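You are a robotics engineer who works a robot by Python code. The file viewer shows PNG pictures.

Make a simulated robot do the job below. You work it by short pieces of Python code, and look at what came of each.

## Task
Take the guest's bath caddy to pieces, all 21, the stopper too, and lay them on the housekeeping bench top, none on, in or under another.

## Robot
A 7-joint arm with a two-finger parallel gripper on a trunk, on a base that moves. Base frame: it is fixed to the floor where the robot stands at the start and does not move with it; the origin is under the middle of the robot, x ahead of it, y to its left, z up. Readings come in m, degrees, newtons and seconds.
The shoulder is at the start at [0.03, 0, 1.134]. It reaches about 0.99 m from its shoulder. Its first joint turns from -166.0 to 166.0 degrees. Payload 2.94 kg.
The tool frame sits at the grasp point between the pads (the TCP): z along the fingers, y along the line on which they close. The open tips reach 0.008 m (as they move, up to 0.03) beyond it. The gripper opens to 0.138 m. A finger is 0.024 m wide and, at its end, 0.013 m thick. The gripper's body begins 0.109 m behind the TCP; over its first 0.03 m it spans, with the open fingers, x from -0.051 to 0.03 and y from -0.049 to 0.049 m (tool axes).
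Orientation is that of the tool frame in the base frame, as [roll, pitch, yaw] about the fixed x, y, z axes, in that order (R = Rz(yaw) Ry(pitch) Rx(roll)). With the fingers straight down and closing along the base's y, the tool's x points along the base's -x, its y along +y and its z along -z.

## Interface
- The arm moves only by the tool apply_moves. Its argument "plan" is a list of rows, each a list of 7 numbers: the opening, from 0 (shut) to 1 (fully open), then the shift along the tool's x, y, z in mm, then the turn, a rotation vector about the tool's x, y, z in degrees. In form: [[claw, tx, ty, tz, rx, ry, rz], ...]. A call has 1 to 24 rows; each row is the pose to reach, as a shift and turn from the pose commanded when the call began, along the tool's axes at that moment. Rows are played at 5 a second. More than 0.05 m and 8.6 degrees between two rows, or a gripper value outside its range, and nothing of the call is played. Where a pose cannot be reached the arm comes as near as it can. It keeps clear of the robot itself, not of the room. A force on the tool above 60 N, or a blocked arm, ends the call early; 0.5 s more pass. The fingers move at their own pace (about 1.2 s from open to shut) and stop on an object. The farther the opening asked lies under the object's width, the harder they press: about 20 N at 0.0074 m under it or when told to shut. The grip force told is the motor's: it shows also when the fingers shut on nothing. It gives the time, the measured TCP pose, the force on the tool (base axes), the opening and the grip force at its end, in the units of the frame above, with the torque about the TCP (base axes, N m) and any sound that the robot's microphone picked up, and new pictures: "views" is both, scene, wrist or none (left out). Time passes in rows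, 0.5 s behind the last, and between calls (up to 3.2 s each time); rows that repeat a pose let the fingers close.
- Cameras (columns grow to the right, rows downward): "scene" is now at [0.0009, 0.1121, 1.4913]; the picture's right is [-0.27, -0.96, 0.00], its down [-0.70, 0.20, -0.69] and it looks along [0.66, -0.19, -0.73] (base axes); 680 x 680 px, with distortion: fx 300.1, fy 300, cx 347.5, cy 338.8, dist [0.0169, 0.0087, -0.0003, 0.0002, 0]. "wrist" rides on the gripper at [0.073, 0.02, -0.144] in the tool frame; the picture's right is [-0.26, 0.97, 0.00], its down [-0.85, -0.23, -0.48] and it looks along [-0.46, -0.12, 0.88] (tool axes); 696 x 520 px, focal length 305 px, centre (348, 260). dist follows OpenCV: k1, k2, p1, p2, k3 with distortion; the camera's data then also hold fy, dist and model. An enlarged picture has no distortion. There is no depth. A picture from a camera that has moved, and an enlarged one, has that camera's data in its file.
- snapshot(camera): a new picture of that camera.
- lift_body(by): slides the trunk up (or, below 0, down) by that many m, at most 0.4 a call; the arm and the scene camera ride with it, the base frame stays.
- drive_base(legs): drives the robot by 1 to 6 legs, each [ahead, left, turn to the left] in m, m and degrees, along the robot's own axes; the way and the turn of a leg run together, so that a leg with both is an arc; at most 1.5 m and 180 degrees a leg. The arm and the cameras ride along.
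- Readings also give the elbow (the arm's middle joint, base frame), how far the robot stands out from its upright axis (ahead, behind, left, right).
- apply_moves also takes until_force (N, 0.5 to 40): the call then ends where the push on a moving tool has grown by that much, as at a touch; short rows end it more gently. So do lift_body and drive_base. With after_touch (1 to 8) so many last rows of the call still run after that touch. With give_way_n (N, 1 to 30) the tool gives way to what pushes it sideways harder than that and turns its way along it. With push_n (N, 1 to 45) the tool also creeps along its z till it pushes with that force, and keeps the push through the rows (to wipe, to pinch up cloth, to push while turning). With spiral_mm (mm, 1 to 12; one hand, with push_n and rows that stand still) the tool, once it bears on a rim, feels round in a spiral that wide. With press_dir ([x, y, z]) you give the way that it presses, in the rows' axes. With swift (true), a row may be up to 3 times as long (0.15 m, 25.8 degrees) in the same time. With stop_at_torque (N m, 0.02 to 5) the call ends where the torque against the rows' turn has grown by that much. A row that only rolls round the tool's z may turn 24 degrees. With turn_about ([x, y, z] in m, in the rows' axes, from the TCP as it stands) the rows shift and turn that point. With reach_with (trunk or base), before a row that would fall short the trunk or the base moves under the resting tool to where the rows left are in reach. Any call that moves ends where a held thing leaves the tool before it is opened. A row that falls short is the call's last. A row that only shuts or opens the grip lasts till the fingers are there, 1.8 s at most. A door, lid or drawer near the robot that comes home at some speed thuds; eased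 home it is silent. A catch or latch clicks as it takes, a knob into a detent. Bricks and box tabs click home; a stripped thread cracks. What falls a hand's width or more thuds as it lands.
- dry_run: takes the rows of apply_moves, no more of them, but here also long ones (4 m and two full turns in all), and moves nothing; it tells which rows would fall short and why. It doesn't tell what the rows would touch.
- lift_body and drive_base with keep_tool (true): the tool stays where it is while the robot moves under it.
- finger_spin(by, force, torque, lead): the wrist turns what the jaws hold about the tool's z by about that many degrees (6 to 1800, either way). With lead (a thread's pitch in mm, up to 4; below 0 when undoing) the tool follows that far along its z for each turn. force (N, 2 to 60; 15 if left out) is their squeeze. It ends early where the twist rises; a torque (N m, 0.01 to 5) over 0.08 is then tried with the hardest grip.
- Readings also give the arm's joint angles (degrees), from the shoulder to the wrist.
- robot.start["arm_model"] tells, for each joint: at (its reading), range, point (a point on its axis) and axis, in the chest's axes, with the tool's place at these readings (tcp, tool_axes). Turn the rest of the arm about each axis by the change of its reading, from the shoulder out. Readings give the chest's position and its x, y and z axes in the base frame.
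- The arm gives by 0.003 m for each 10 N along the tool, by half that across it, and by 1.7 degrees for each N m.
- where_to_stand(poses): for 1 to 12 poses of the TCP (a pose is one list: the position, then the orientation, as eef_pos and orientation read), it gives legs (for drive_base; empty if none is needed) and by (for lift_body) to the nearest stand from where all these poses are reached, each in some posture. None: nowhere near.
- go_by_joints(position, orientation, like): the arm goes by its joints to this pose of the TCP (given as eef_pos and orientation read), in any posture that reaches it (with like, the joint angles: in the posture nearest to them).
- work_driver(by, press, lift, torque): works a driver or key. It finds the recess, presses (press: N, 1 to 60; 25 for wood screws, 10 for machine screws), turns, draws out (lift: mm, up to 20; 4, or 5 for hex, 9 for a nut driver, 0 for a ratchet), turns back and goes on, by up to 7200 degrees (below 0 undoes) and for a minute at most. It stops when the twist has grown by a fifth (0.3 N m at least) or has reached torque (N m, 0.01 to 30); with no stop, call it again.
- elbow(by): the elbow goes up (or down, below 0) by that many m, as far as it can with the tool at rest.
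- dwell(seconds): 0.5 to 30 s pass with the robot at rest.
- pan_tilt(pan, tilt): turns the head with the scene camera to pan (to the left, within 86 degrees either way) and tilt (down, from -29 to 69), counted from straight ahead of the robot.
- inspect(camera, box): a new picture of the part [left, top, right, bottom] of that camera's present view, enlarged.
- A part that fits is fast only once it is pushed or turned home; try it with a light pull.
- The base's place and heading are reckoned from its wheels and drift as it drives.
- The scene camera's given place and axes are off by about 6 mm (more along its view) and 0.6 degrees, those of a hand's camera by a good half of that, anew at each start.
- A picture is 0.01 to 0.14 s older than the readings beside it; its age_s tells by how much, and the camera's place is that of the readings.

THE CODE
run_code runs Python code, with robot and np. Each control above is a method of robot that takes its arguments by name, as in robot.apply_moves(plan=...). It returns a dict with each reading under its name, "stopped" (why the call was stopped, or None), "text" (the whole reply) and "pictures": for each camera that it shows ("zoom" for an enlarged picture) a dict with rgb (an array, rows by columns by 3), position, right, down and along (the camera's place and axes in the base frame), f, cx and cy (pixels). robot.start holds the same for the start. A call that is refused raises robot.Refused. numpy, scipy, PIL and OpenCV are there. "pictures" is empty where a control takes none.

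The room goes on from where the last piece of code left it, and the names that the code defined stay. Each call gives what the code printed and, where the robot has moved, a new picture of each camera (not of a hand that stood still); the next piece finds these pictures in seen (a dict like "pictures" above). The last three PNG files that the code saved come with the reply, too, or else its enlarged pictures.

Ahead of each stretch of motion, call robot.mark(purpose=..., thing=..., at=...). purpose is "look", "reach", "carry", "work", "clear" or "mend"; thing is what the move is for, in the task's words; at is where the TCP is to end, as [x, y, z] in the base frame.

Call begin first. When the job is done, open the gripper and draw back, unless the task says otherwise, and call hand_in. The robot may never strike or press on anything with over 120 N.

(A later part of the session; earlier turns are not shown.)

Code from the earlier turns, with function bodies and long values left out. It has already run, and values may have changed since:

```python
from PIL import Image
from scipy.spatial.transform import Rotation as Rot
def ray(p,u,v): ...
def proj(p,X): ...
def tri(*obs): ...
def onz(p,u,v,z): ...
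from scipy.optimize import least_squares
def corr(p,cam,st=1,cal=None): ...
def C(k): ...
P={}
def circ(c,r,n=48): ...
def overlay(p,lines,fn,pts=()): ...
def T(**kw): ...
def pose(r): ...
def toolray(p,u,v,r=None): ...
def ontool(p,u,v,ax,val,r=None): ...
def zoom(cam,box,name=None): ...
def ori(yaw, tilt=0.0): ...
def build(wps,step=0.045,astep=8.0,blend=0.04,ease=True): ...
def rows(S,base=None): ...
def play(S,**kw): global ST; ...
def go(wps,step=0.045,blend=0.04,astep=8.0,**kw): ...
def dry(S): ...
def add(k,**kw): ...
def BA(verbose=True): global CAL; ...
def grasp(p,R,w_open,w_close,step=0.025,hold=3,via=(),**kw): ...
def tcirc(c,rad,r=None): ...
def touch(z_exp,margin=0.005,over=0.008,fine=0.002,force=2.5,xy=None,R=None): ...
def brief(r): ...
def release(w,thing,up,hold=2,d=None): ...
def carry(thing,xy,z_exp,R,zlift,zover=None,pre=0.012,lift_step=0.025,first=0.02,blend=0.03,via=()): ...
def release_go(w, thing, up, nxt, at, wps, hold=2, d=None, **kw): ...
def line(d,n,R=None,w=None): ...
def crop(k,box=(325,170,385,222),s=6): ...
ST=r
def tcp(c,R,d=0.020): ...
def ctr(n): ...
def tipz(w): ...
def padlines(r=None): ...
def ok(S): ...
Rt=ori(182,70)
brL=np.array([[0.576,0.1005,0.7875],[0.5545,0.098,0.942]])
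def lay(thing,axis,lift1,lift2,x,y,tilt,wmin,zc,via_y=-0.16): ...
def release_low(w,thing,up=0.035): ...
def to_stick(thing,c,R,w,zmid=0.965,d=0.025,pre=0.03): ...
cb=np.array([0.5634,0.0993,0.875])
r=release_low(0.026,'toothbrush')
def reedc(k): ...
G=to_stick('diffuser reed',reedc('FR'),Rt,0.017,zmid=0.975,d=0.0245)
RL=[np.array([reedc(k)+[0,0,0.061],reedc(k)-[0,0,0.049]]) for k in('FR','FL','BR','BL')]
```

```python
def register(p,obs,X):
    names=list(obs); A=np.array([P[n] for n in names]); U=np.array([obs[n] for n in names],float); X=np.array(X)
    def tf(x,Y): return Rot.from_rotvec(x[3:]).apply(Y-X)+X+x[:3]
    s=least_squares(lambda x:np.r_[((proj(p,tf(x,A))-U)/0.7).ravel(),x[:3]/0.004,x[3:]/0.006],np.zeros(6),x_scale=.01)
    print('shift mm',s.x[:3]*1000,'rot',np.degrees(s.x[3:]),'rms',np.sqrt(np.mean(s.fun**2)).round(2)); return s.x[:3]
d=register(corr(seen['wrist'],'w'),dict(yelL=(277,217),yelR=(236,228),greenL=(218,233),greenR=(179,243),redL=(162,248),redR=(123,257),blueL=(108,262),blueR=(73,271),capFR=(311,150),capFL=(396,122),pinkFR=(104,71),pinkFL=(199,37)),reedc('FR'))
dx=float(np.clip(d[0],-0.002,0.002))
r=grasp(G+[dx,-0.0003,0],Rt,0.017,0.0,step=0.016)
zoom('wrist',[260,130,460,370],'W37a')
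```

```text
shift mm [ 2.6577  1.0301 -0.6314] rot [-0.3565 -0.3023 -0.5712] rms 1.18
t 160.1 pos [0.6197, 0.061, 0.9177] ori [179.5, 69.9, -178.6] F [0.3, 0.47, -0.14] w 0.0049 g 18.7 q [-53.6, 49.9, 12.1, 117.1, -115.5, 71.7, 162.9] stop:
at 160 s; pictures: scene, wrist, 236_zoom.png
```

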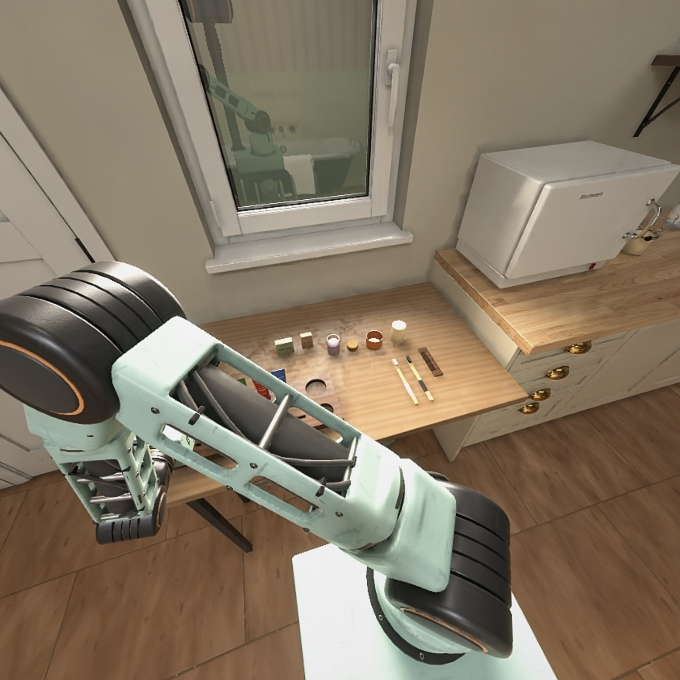

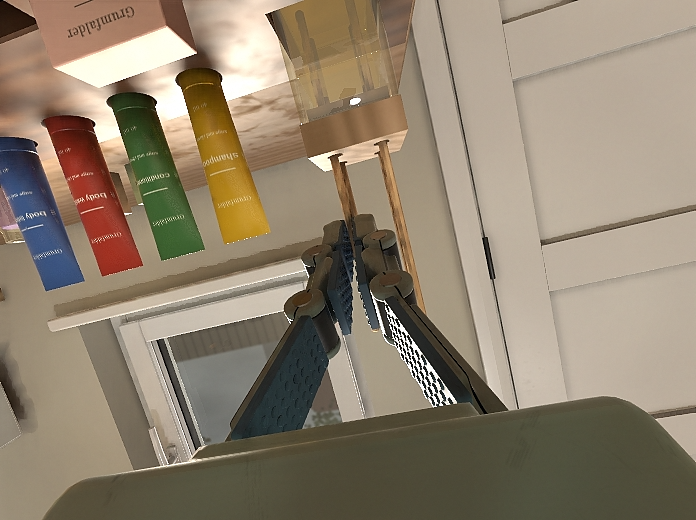

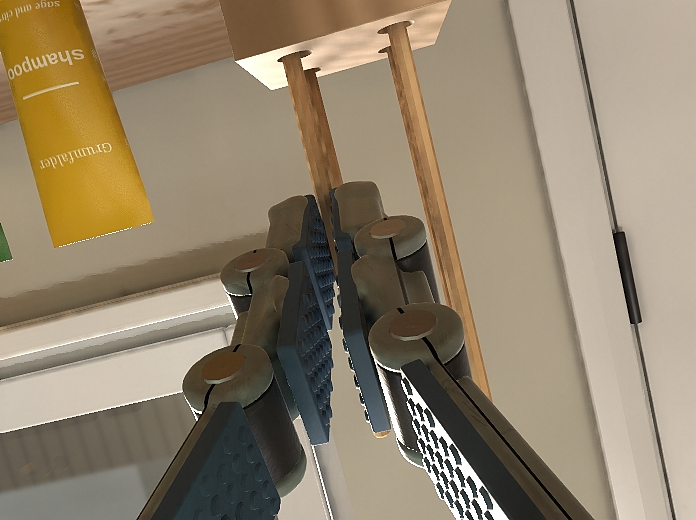

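```python
r=lay('diffuser reed',[0,0,1],0.095,0.034,0.68,-0.468,-19,0.004,0.790)
zoom('wrist',[170,30,570,330],'W38b'); zoom('scene',[140,355,220,435],'S38c'); zoom('scene',[340,330,430,420],'S38a')
```

```text
t 165.4 pos [0.6808, -0.4678, 0.8046] ori [-179.5, -18.8, -178.2] F [0.1, 0.4, -0.3] w 0.0049 g 18.2 q [14.4, 59.4, 0.0, 76.1, -6.2, 62.7, -12.1] stop: 
t 167.1 pos [0.68, -0.4678, 0.7891] ori [-179.6, -18.8, -178.2] F [-0.6, -0.5, 1.0] w 0.0049 g 18.7 q [14.3, 61.1, 0.0, 75.5, -6.2, 61.6, -12.0] stop: stopped in row 6: the force on the tool changed by as much as was asked; the commanded pose now lies on the ro
at 167 s; pictures: scene, wrist, 241_zoom.png, 242_zoom.png, 243_zoom.png
```

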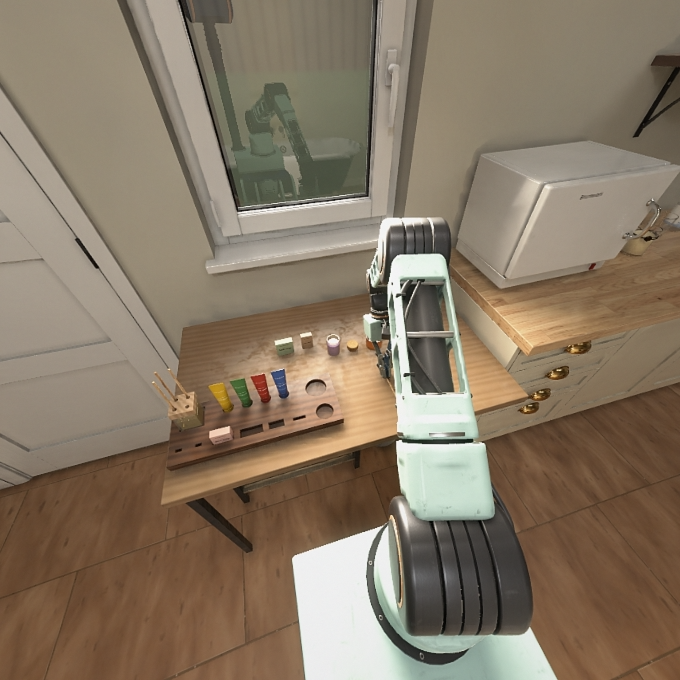

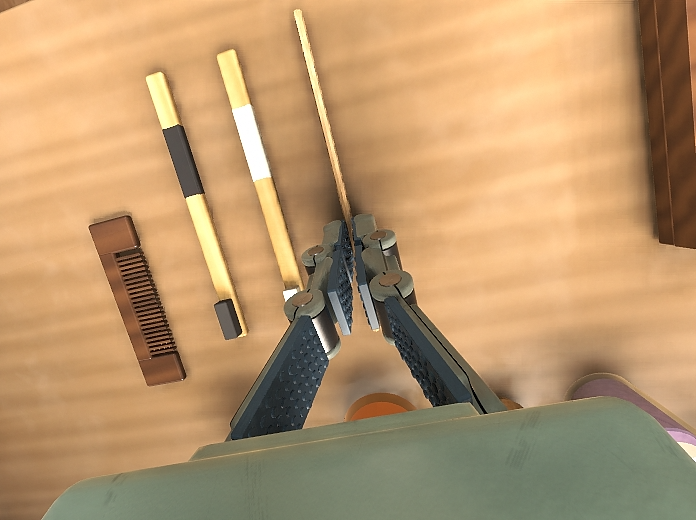

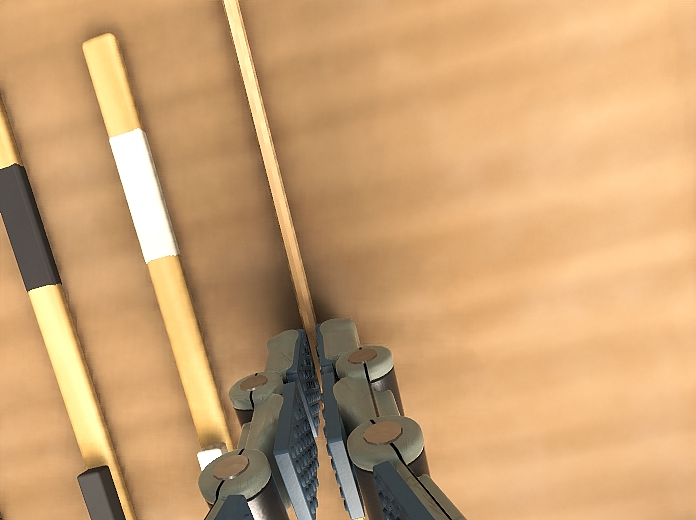

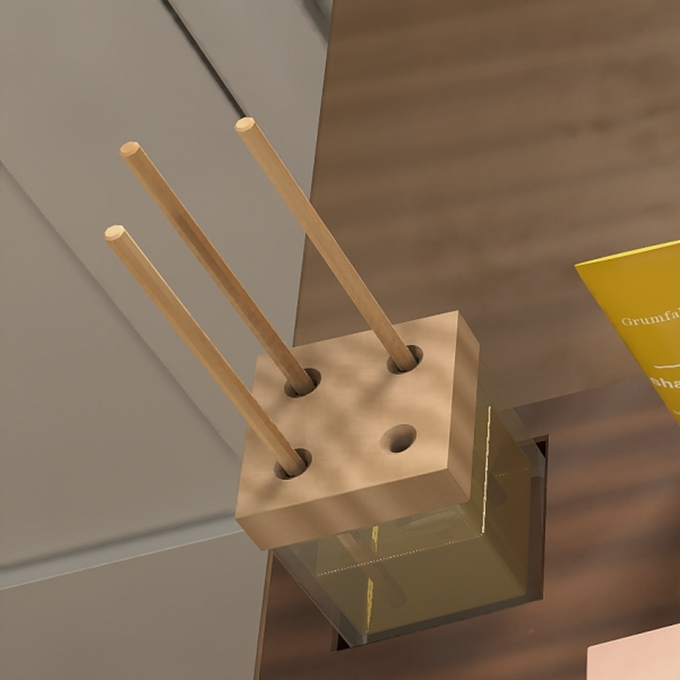

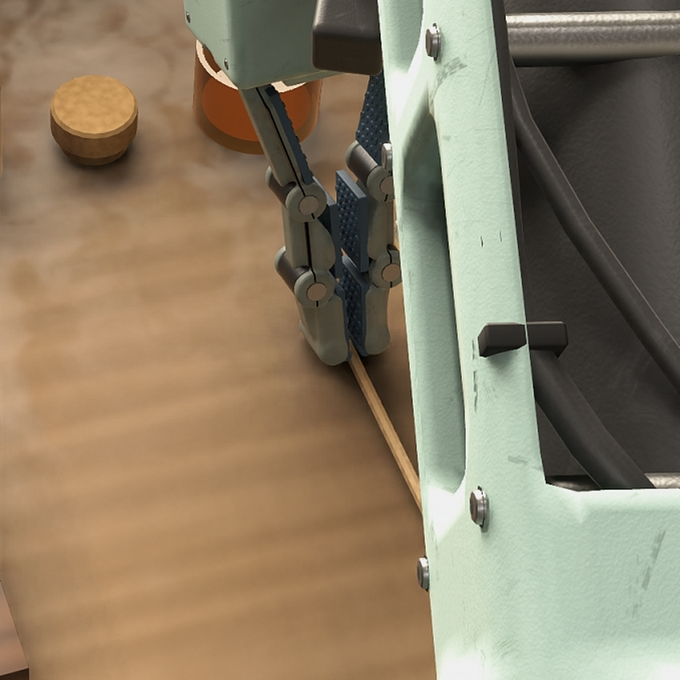

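```python
r=release_low(0.017,'diffuser reed')
a=robot.snapshot(camera='wrist')['pictures']['wrist']; Image.fromarray(a['rgb']).save('o2.png')
G=to_stick('diffuser reed',reedc('FL'),Rt,0.020,zmid=0.975,d=0.0245)
zoom('wrist',[260,130,460,370],'W39a'); zoom('scene',[340,330,450,430],'S39a')
overlay(C('W39a'),RL[1:]+padlines(),'o1.png');overlay(C('S39a'),[],'o3.png')
```

```text
t 168.6 pos [0.6821, -0.4688, 0.8268] ori [-179.6, -18.7, -178.3] F [0.8, 0.1, 0.4] w 0.0166 g 0.0 q [14.4, 57.1, 0.0, 76.8, -6.1, 64.2, -12.3] stop: 
t 172.6 pos [0.5857, 0.0873, 0.9288] ori [-180.0, 69.7, -177.4] F [0.0, 0.0, 0.3] w 0.0201 g 0.1 q [-84.2, 49.7, -16.6, 115.7, -100.2, 53.5, 166.2] stop:
at 173 s; pictures: scene, wrist, o2.png, o1.png, o3.png
```

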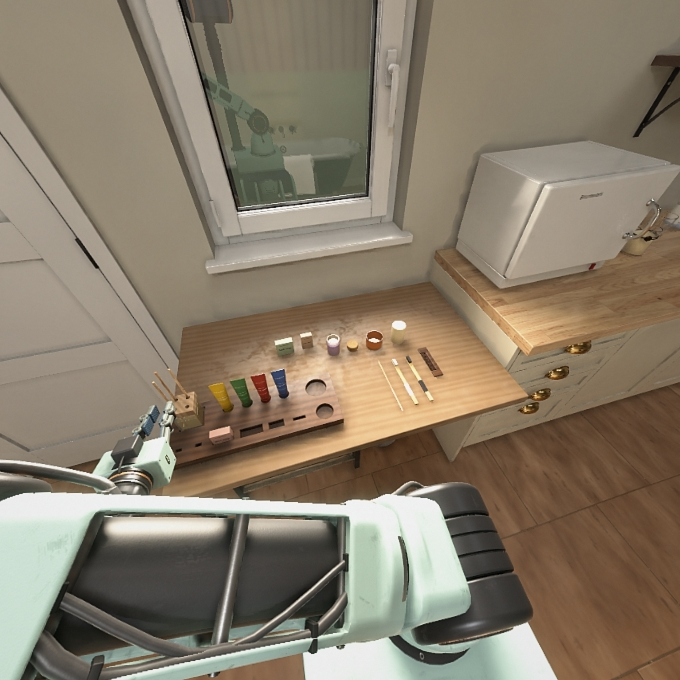

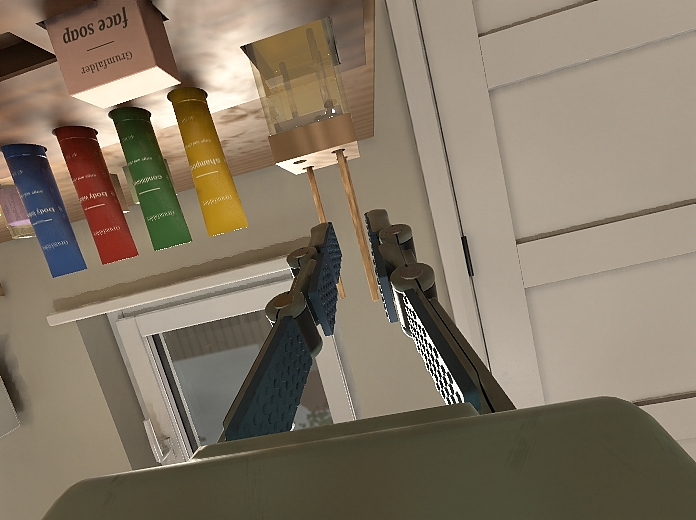

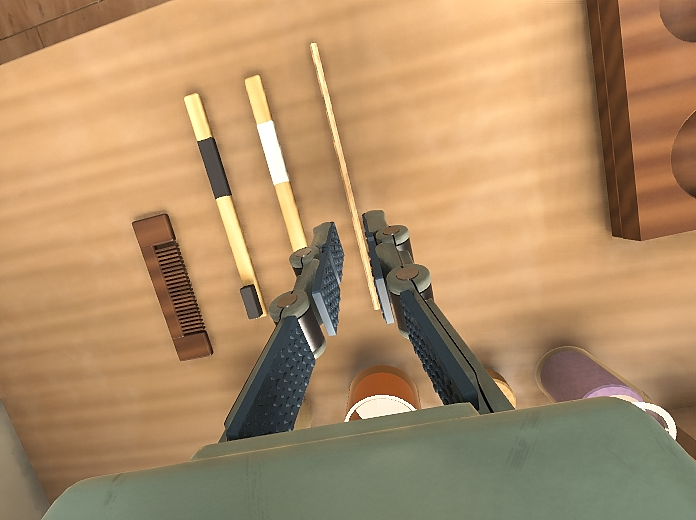

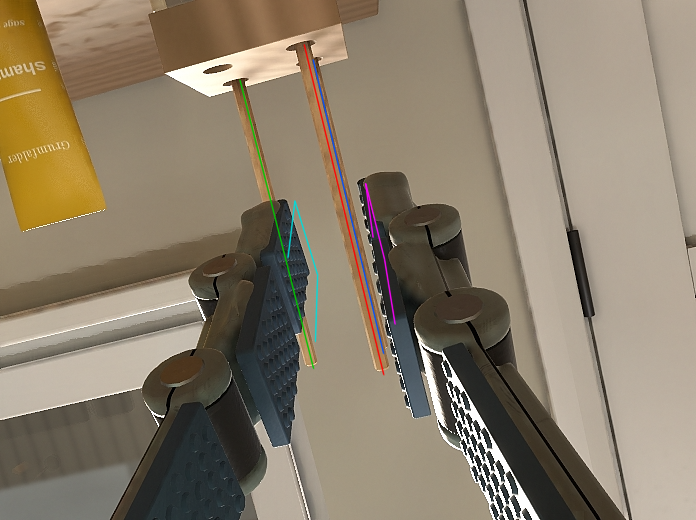

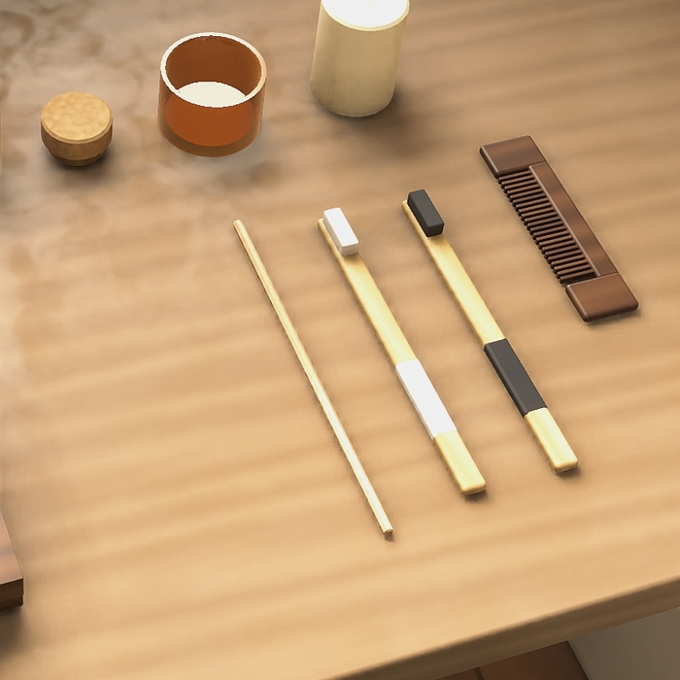

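```python
r=grasp(G+[0.0015,0.0008,0],Rt,0.020,0.0,step=0.018)
zoom('wrist',[260,130,460,370],'W40a'); zoom('scene',[130,365,210,445],'S40a')
if not r['stopped'] and 0.004<r['width']<0.007:
    r=lay('diffuser reed',[0,0,1],0.095,0.034,0.68,-0.430,-19,0.004,0.7895)
zoom('scene',[140,355,220,435],'S40c')
```

```text
t 175.0 pos [0.6218, 0.0888, 0.9165] ori [179.1, 69.9, -179.1] F [-0.05, 0.03, 0.32] w 0.0049 g 18.1 q [-80.7, 52.8, -17.6, 111.6, -102.6, 51.6, 166.5] stop: 
t 180.1 pos [0.6773, -0.43, 0.8032] ori [-179.6, -18.6, -178.2] F [-0.2, -0.5, 0.4] w 0.0049 g 17.7 q [-0.9, 59.6, -18.6, 79.7, 13.2, 61.4, -21.0] stop: 
t 182.0 pos [0.6778, -0.4282, 0.7902] ori [-179.6, -18.6, -178.2] F [0.1, -0.4, 1.7] w 0.0049 g 18.5 q [-0.7, 61.1, -18.2, 79.1, 13.4, 60.4, -20.9] stop: stopped in row 7: the force on the tool changed by as much as was asked; the commanded pose now lies on the ro
at 182 s; pictures: scene, wrist, 253_zoom.png, 254_zoom.png, 258_zoom.png
```

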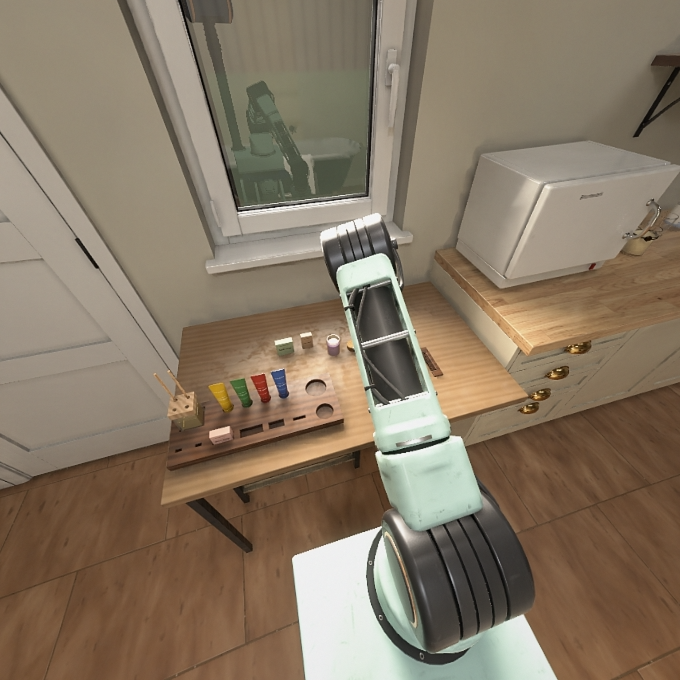

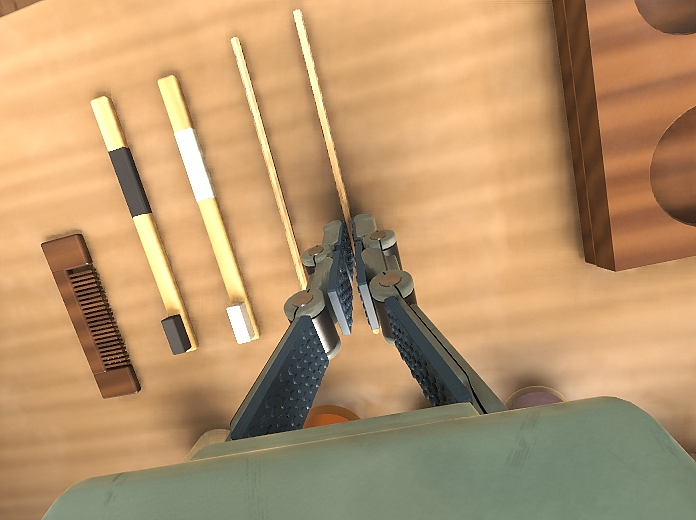

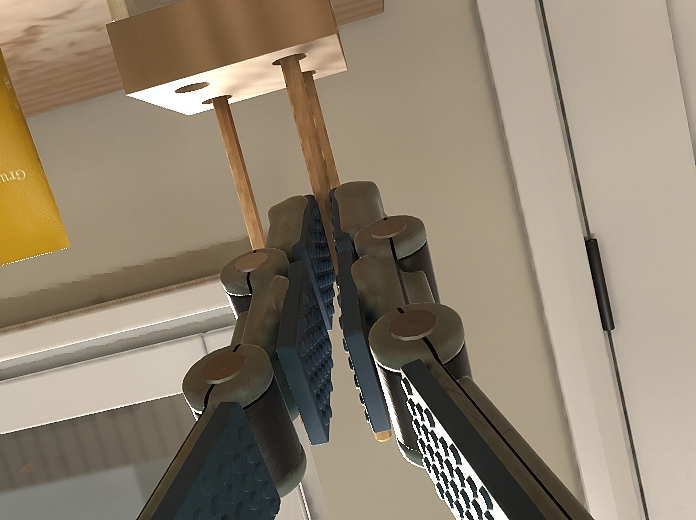

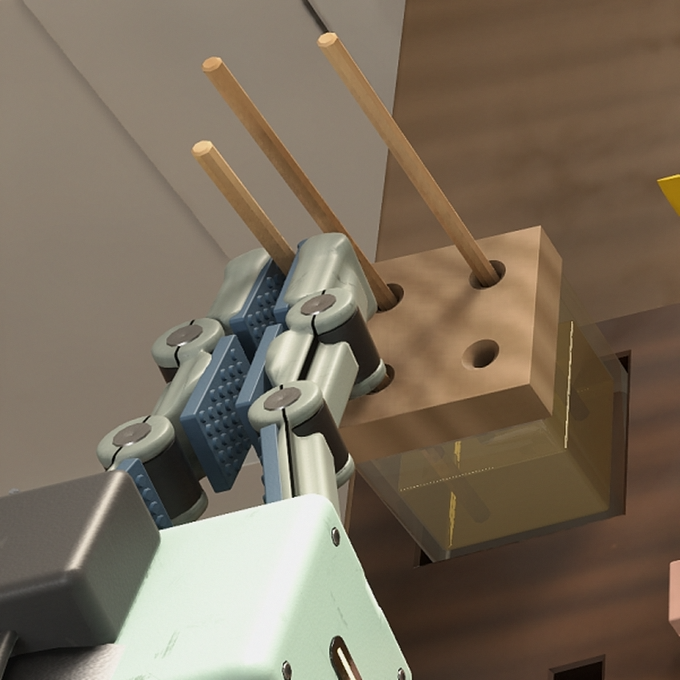

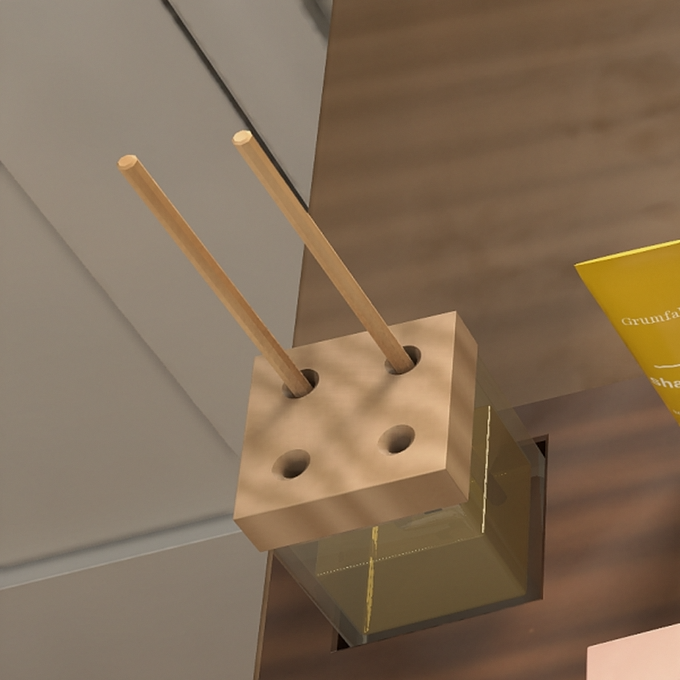

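```python
def reedshift(k,img,uv,uv0):
    return onz(C(img),*uv,0.9714)-onz(C('S35c'),*uv0,0.9714)
sBR=reedshift('BR','S40c',(242,137),(244,123)); sBL=reedshift('BL','S40c',(127,161),(128,147)); print(sBR,sBL)
r=release_low(0.017,'diffuser reed')
cBR=reedc('BR')+0.68*sBR
G=to_stick('diffuser reed',cBR,Rt,0.017,zmid=0.975,d=0.0245)
zoom('wrist',[260,130,460,370],'W41a'); zoom('scene',[340,330,450,430],'S41a')
RL=[np.array([reedc(k)+[0,0,0.061]+s,reedc(k)-[0,0,0.049]+0.42*s]) for k,s in(('BR',sBR),('BL',sBL))]
overlay(C('W41a'),RL+padlines(),'o1.png');overlay(C('S41a'),[],'o3.png')
```

```text
[-0.0047 -0.0001  0.    ] [-0.0047 -0.0005  0.    ]
t 183.5 pos [0.6771, -0.4297, 0.825] ori [-179.7, -18.8, -178.2] F [-0.4, 0.1, -0.4] w 0.0168 g 0.1 q [-1.0, 57.4, -18.7, 79.9, 12.4, 63.4, -20.8] stop: 
t 188.4 pos [0.6152, 0.0621, 0.9279] ori [179.8, 70.0, -178.4] F [-0.9, -0.1, -0.1] w 0.0168 g 0.1 q [-96.0, 55.7, -36.0, 117.7, 78.8, -38.9, -5.4] stop:
at 188 s; pictures: scene, wrist, o1.png, o3.png
```

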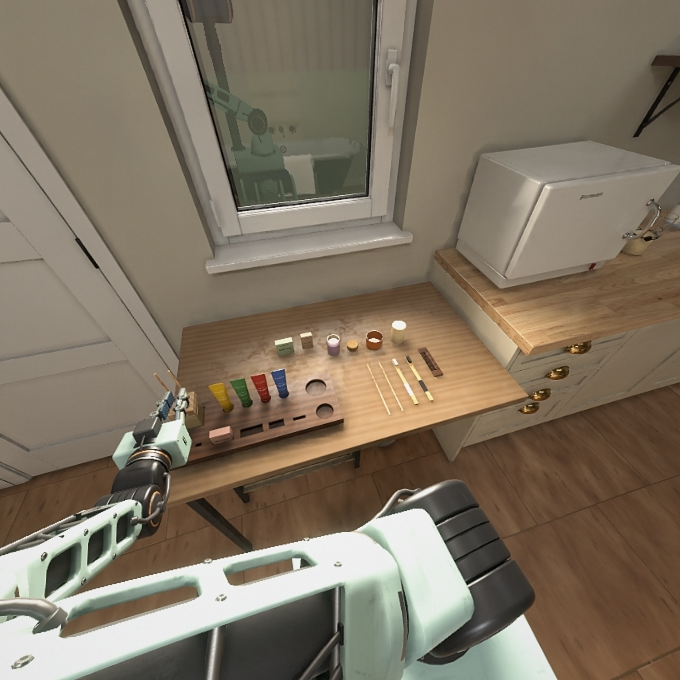

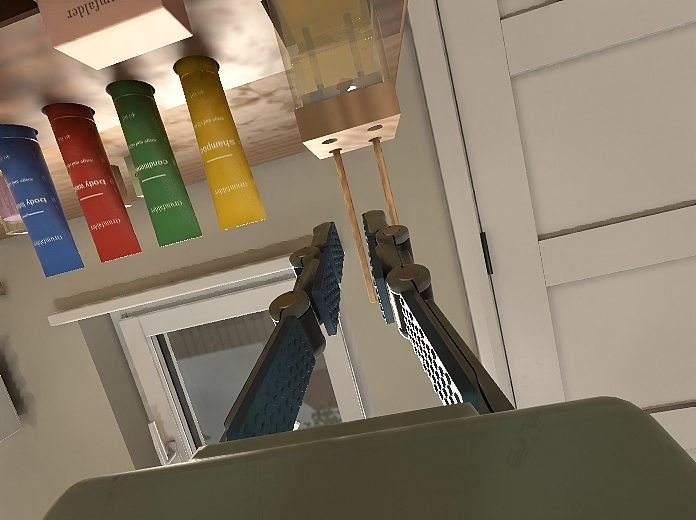

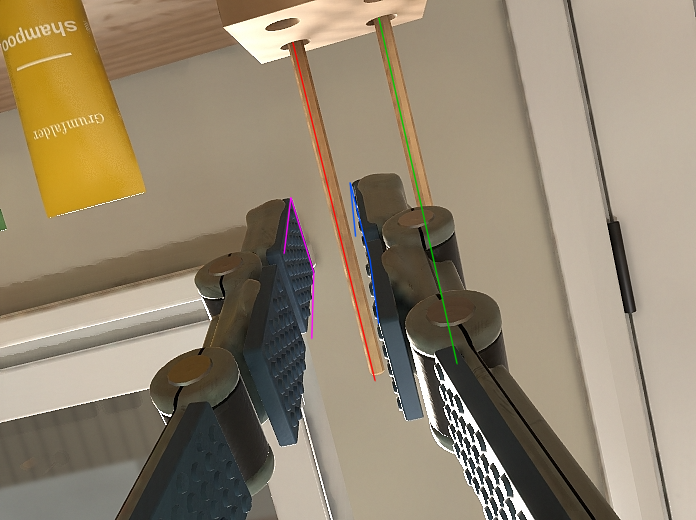

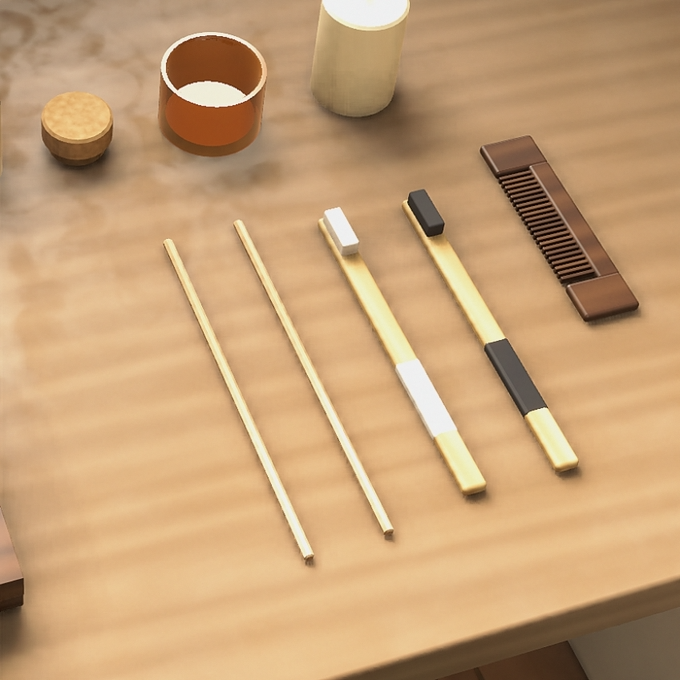

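```python
r=grasp(G+[0.0005,0.0003,0],Rt,0.017,0.0,step=0.018)
zoom('wrist',[260,130,460,370],'W42a'); zoom('scene',[130,355,210,435],'S42a')
if not r['stopped'] and 0.004<r['width']<0.007:
    r=lay('diffuser reed',[-0.015,0,1],0.095,0.036,0.68,-0.392,-20.3,0.004,0.7898)
zoom('scene',[140,355,220,435],'S42c')
```

```text
t 190.6 pos [0.6439, 0.0641, 0.9203] ori [179.8, 69.8, -177.8] F [0.43, 0.08, 0.24] w 0.0048 g 19.2 q [-92.2, 58.0, -36.4, 114.9, 74.5, -37.4, -3.2] stop: 
t 197.8 pos [0.6789, -0.3947, 0.8018] ori [179.9, -19.9, -178.2] F [0.2, 0.9, 0.2] w 0.0048 g 17.9 q [42.2, 79.8, 64.3, 78.9, 115.9, -84.9, -152.5] stop: 
t 199.5 pos [0.6795, -0.393, 0.7901] ori [179.9, -19.9, -178.2] F [-0.4, -0.7, 1.3] w 0.0048 g 18.0 q [41.8, 80.9, 63.7, 78.3, 115.3, -84.1, -152.7] stop: stopped in row 6: the force on the tool changed by as much as was asked; the commanded pose now lies on the ro
at 199 s; pictures: scene, wrist, 267_zoom.png, 268_zoom.png, 272_zoom.png
```

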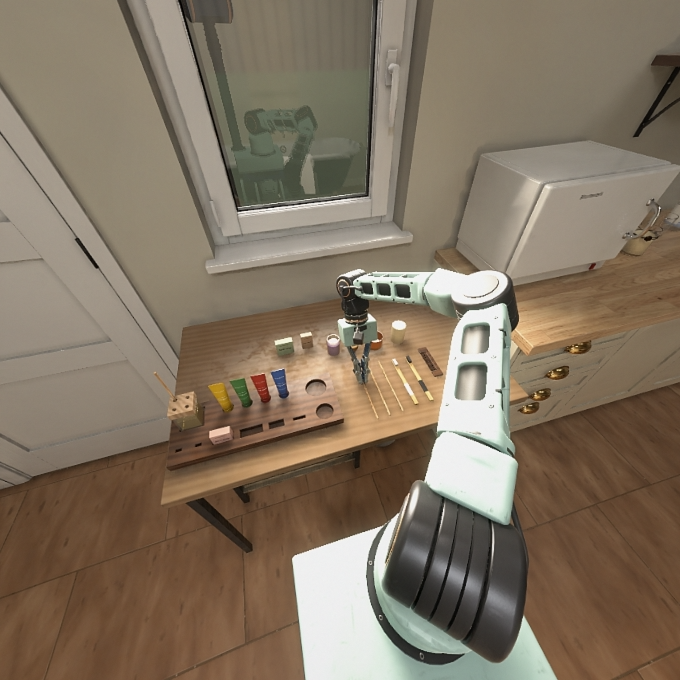

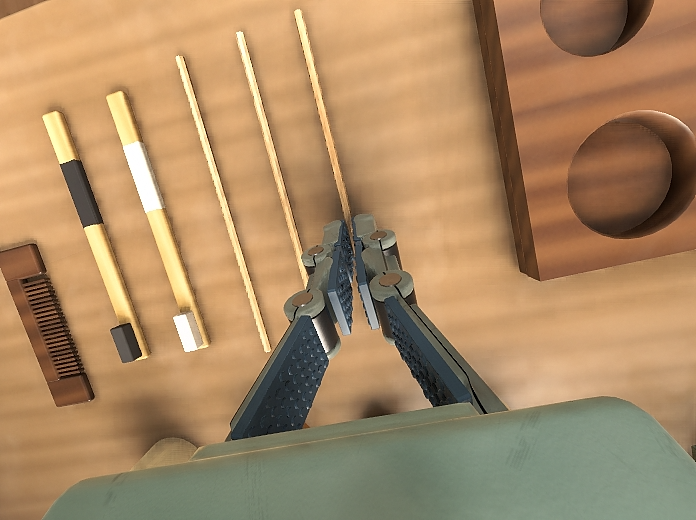

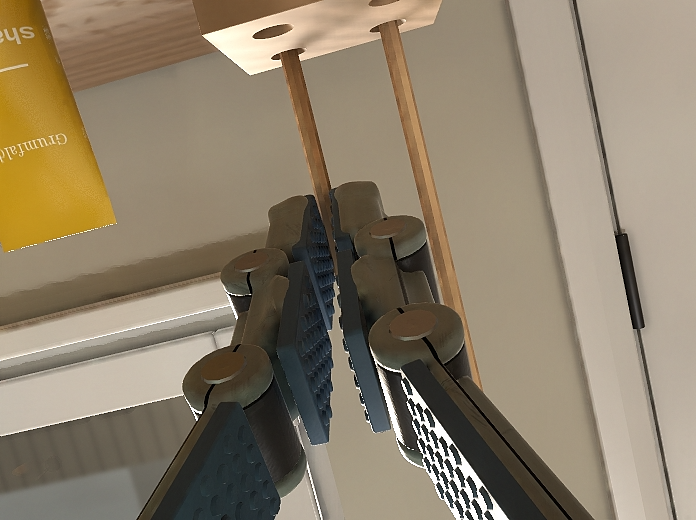

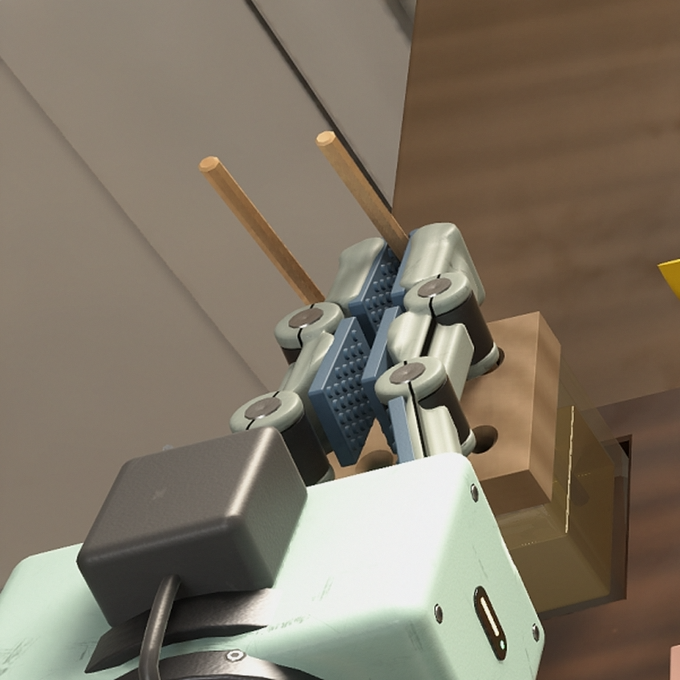

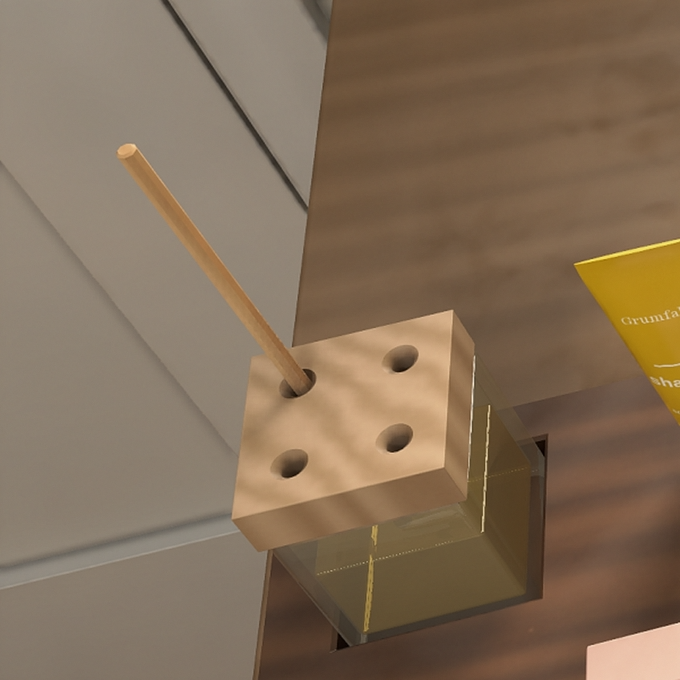

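```python
sBL=reedshift('BL','S42c',(126,151),(128,147)); print(sBL)
r=release_low(0.017,'diffuser reed')
cBL=reedc('BL')+0.68*sBL
G=to_stick('diffuser reed',cBL,Rt,0.021,zmid=0.975,d=0.0245)
zoom('wrist',[260,130,460,370],'W43a'); zoom('scene',[340,330,450,430],'S43a')
RL=[np.array([reedc(k)+[0,0,0.061]+s,reedc(k)-[0,0,0.049]+0.42*s]) for k,s in(('BL',sBL),)]
overlay(C('W43a'),RL+padlines(),'o1.png');overlay(C('S43a'),[],'o3.png')
```

```text
[-0.0014  0.0002  0.    ]
t 201.0 pos [0.6811, -0.3928, 0.8243] ori [179.9, -19.9, -178.2] F [0.4, 0.0, -0.4] w 0.0167 g 0.0 q [42.5, 77.7, 65.5, 79.5, 117.4, -86.4, -152.5] stop: 
t 204.7 pos [0.614, 0.0892, 0.9279] ori [-178.7, 69.8, -176.7] F [0.0, 0.3, -0.3] w 0.0201 g 0.1 q [-28.5, 63.3, 46.5, 113.0, 52.3, -94.6, -35.1] stop:
at 205 s; pictures: scene, wrist, o1.png, o3.png
```

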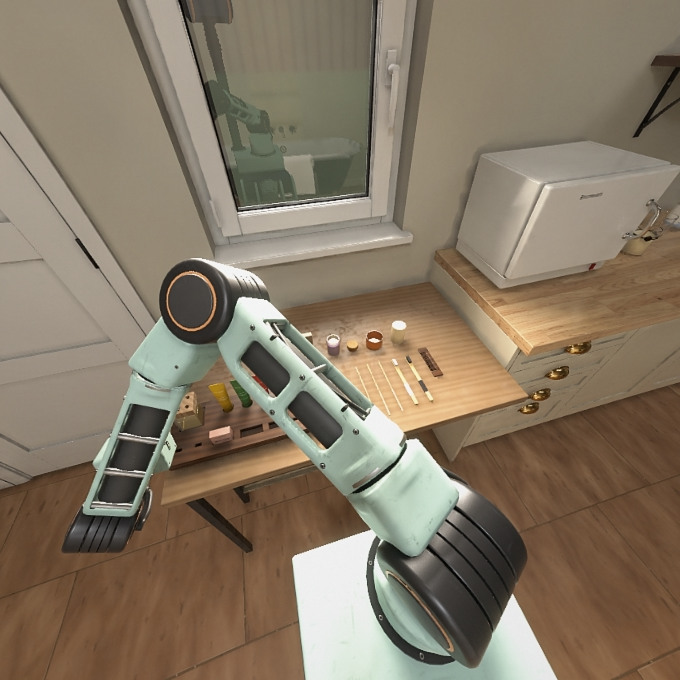

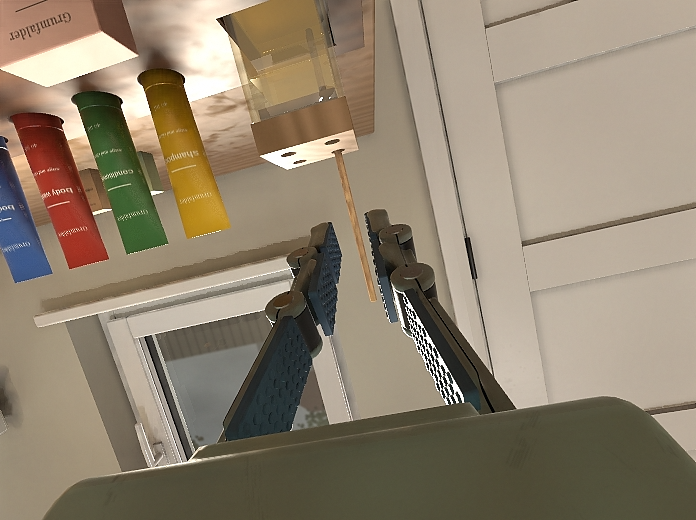

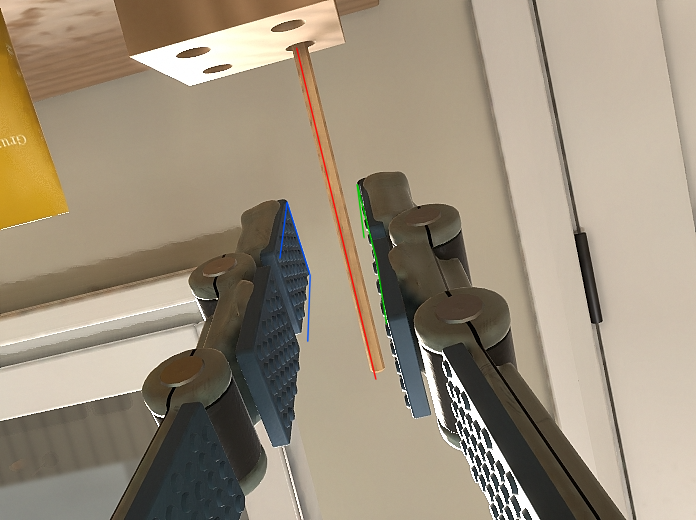

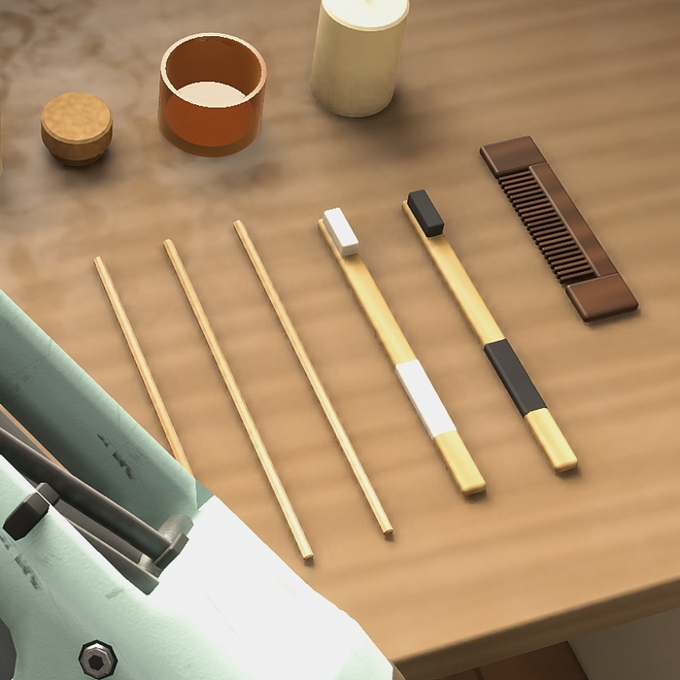

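```python
r=grasp(G+[0.0008,0.0003,0],Rt,0.021,0.0,step=0.018)
if not r['stopped'] and 0.004<r['width']<0.007:
    r=lay('diffuser reed',[-0.005,0,1],0.095,0.036,0.68,-0.356,-19.4,0.004,0.7898)
zoom('scene',[150,375,240,465],'S44c')
```

```text
t 206.9 pos [0.6458, 0.0904, 0.9173] ori [178.7, 69.9, -179.2] F [-0.11, 0.02, 0.06] w 0.0047 g 18.5 q [-26.6, 64.8, 45.0, 109.7, 48.9, -91.4, -36.1] stop: 
t 211.8 pos [0.6809, -0.3571, 0.8025] ori [-180.0, -19.4, -178.0] F [-0.1, -0.8, -0.1] w 0.0047 g 18.2 q [38.5, 78.3, 62.8, 80.1, 118.2, -82.6, -149.4] stop: 
t 213.7 pos [0.6803, -0.3569, 0.7893] ori [-180.0, -19.4, -178.0] F [0.8, 0.1, 1.1] w 0.0047 g 18.2 q [38.2, 79.4, 62.1, 79.8, 117.6, -81.6, -149.4] stop: stopped in row 7: the force on the tool changed by as much as was asked; the commanded pose now lies on the ro
at 214 s; pictures: scene, wrist, 284_zoom.png
```

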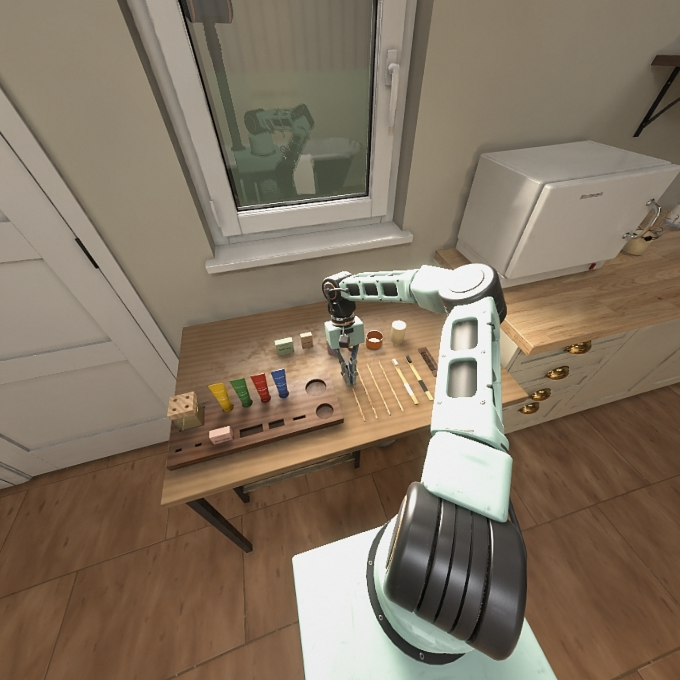

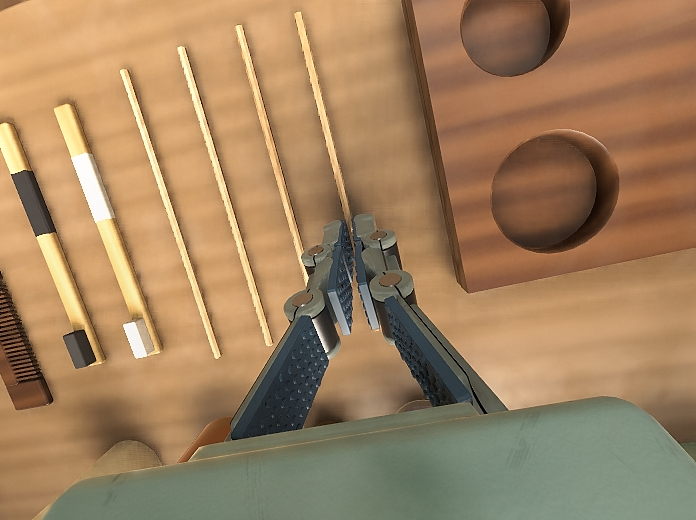

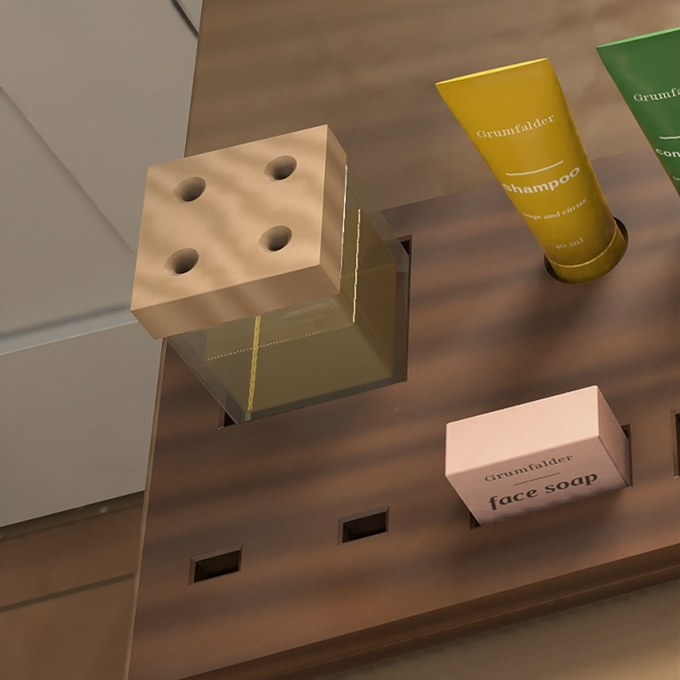

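```python
Rv=ori(91.9)
seq=[[0.68,-0.356,0.83],[0.58,-0.003,0.90],[0.58,-0.003,0.826],[0.58,-0.003,0.98],[0.835,-0.113,0.96],[0.835,-0.113,0.81],[0.657,0.077,0.95],[0.657,0.077,0.875],[0.785,-0.025,0.96],[0.785,-0.025,0.79],[0.657,0.077,0.84],[0.765,0.052,0.9],[0.765,0.052,0.825],[0.67,-0.16,0.89],[0.775,-0.265,0.88]]
dry([(seq[0],pose(ST)[1],0.04)]+[(s,Rv,0.04) for s in seq[1:]])
c=ctr('pink');print(c)
capc=[onz(C('S44c'),*u,P['capFR'][2]) for u in ((148,166),(328,124),(320,264),(131,312))];print(np.array(capc),np.mean(capc,0),ctr('cap'))
r=release_low(0.017,'diffuser reed')
robot.mark(purpose='reach',thing='face soap',at=[float(c[0]),float(c[1]),0.827])
via=[([0.60,-0.29,0.93],ori(160,-8),0.028),([c[0],-0.12,0.935],ori(120,0),0.036),([c[0],c[1],0.90],Rv,0.040)]
if ok(build(via+[([c[0],c[1],0.827],Rv,0.04,0.028)])):
    r=grasp([c[0],c[1]+0.001,0.827],Rv,0.040,0.010,via=via,step=0.028)
zoom('scene',[320,330,450,440],'S45a')
```

```text
15 rows: every row is in reach
[ 0.5801 -0.0035  0.8184]
[[0.6824 0.1058 0.8608]
 [0.6846 0.05   0.8608]
 [0.6288 0.0475 0.8608]
 [0.626  0.1031 0.8608]] [0.6555 0.0766 0.8608] [0.6565 0.076  0.8607]
t 215.2 pos [0.6793, -0.3568, 0.8251] ori [-180.0, -19.3, -178.0] F [-0.6, 0.3, -0.4] w 0.0168 g 0.0 q [39.2, 76.1, 64.1, 81.3, 119.6, -83.8, -149.1] stop: 
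t 219.9 pos [0.5798, -0.001, 0.8256] ori [-180.0, 0.1, 91.9] F [-0.09, 0.02, 0.05] w 0.0191 g 17.1 q [-4.0, 57.2, 48.6, 100.7, 124.2, -49.9, -12.4] stop:
at 220 s; pictures: scene, wrist, 290_zoom.png
```

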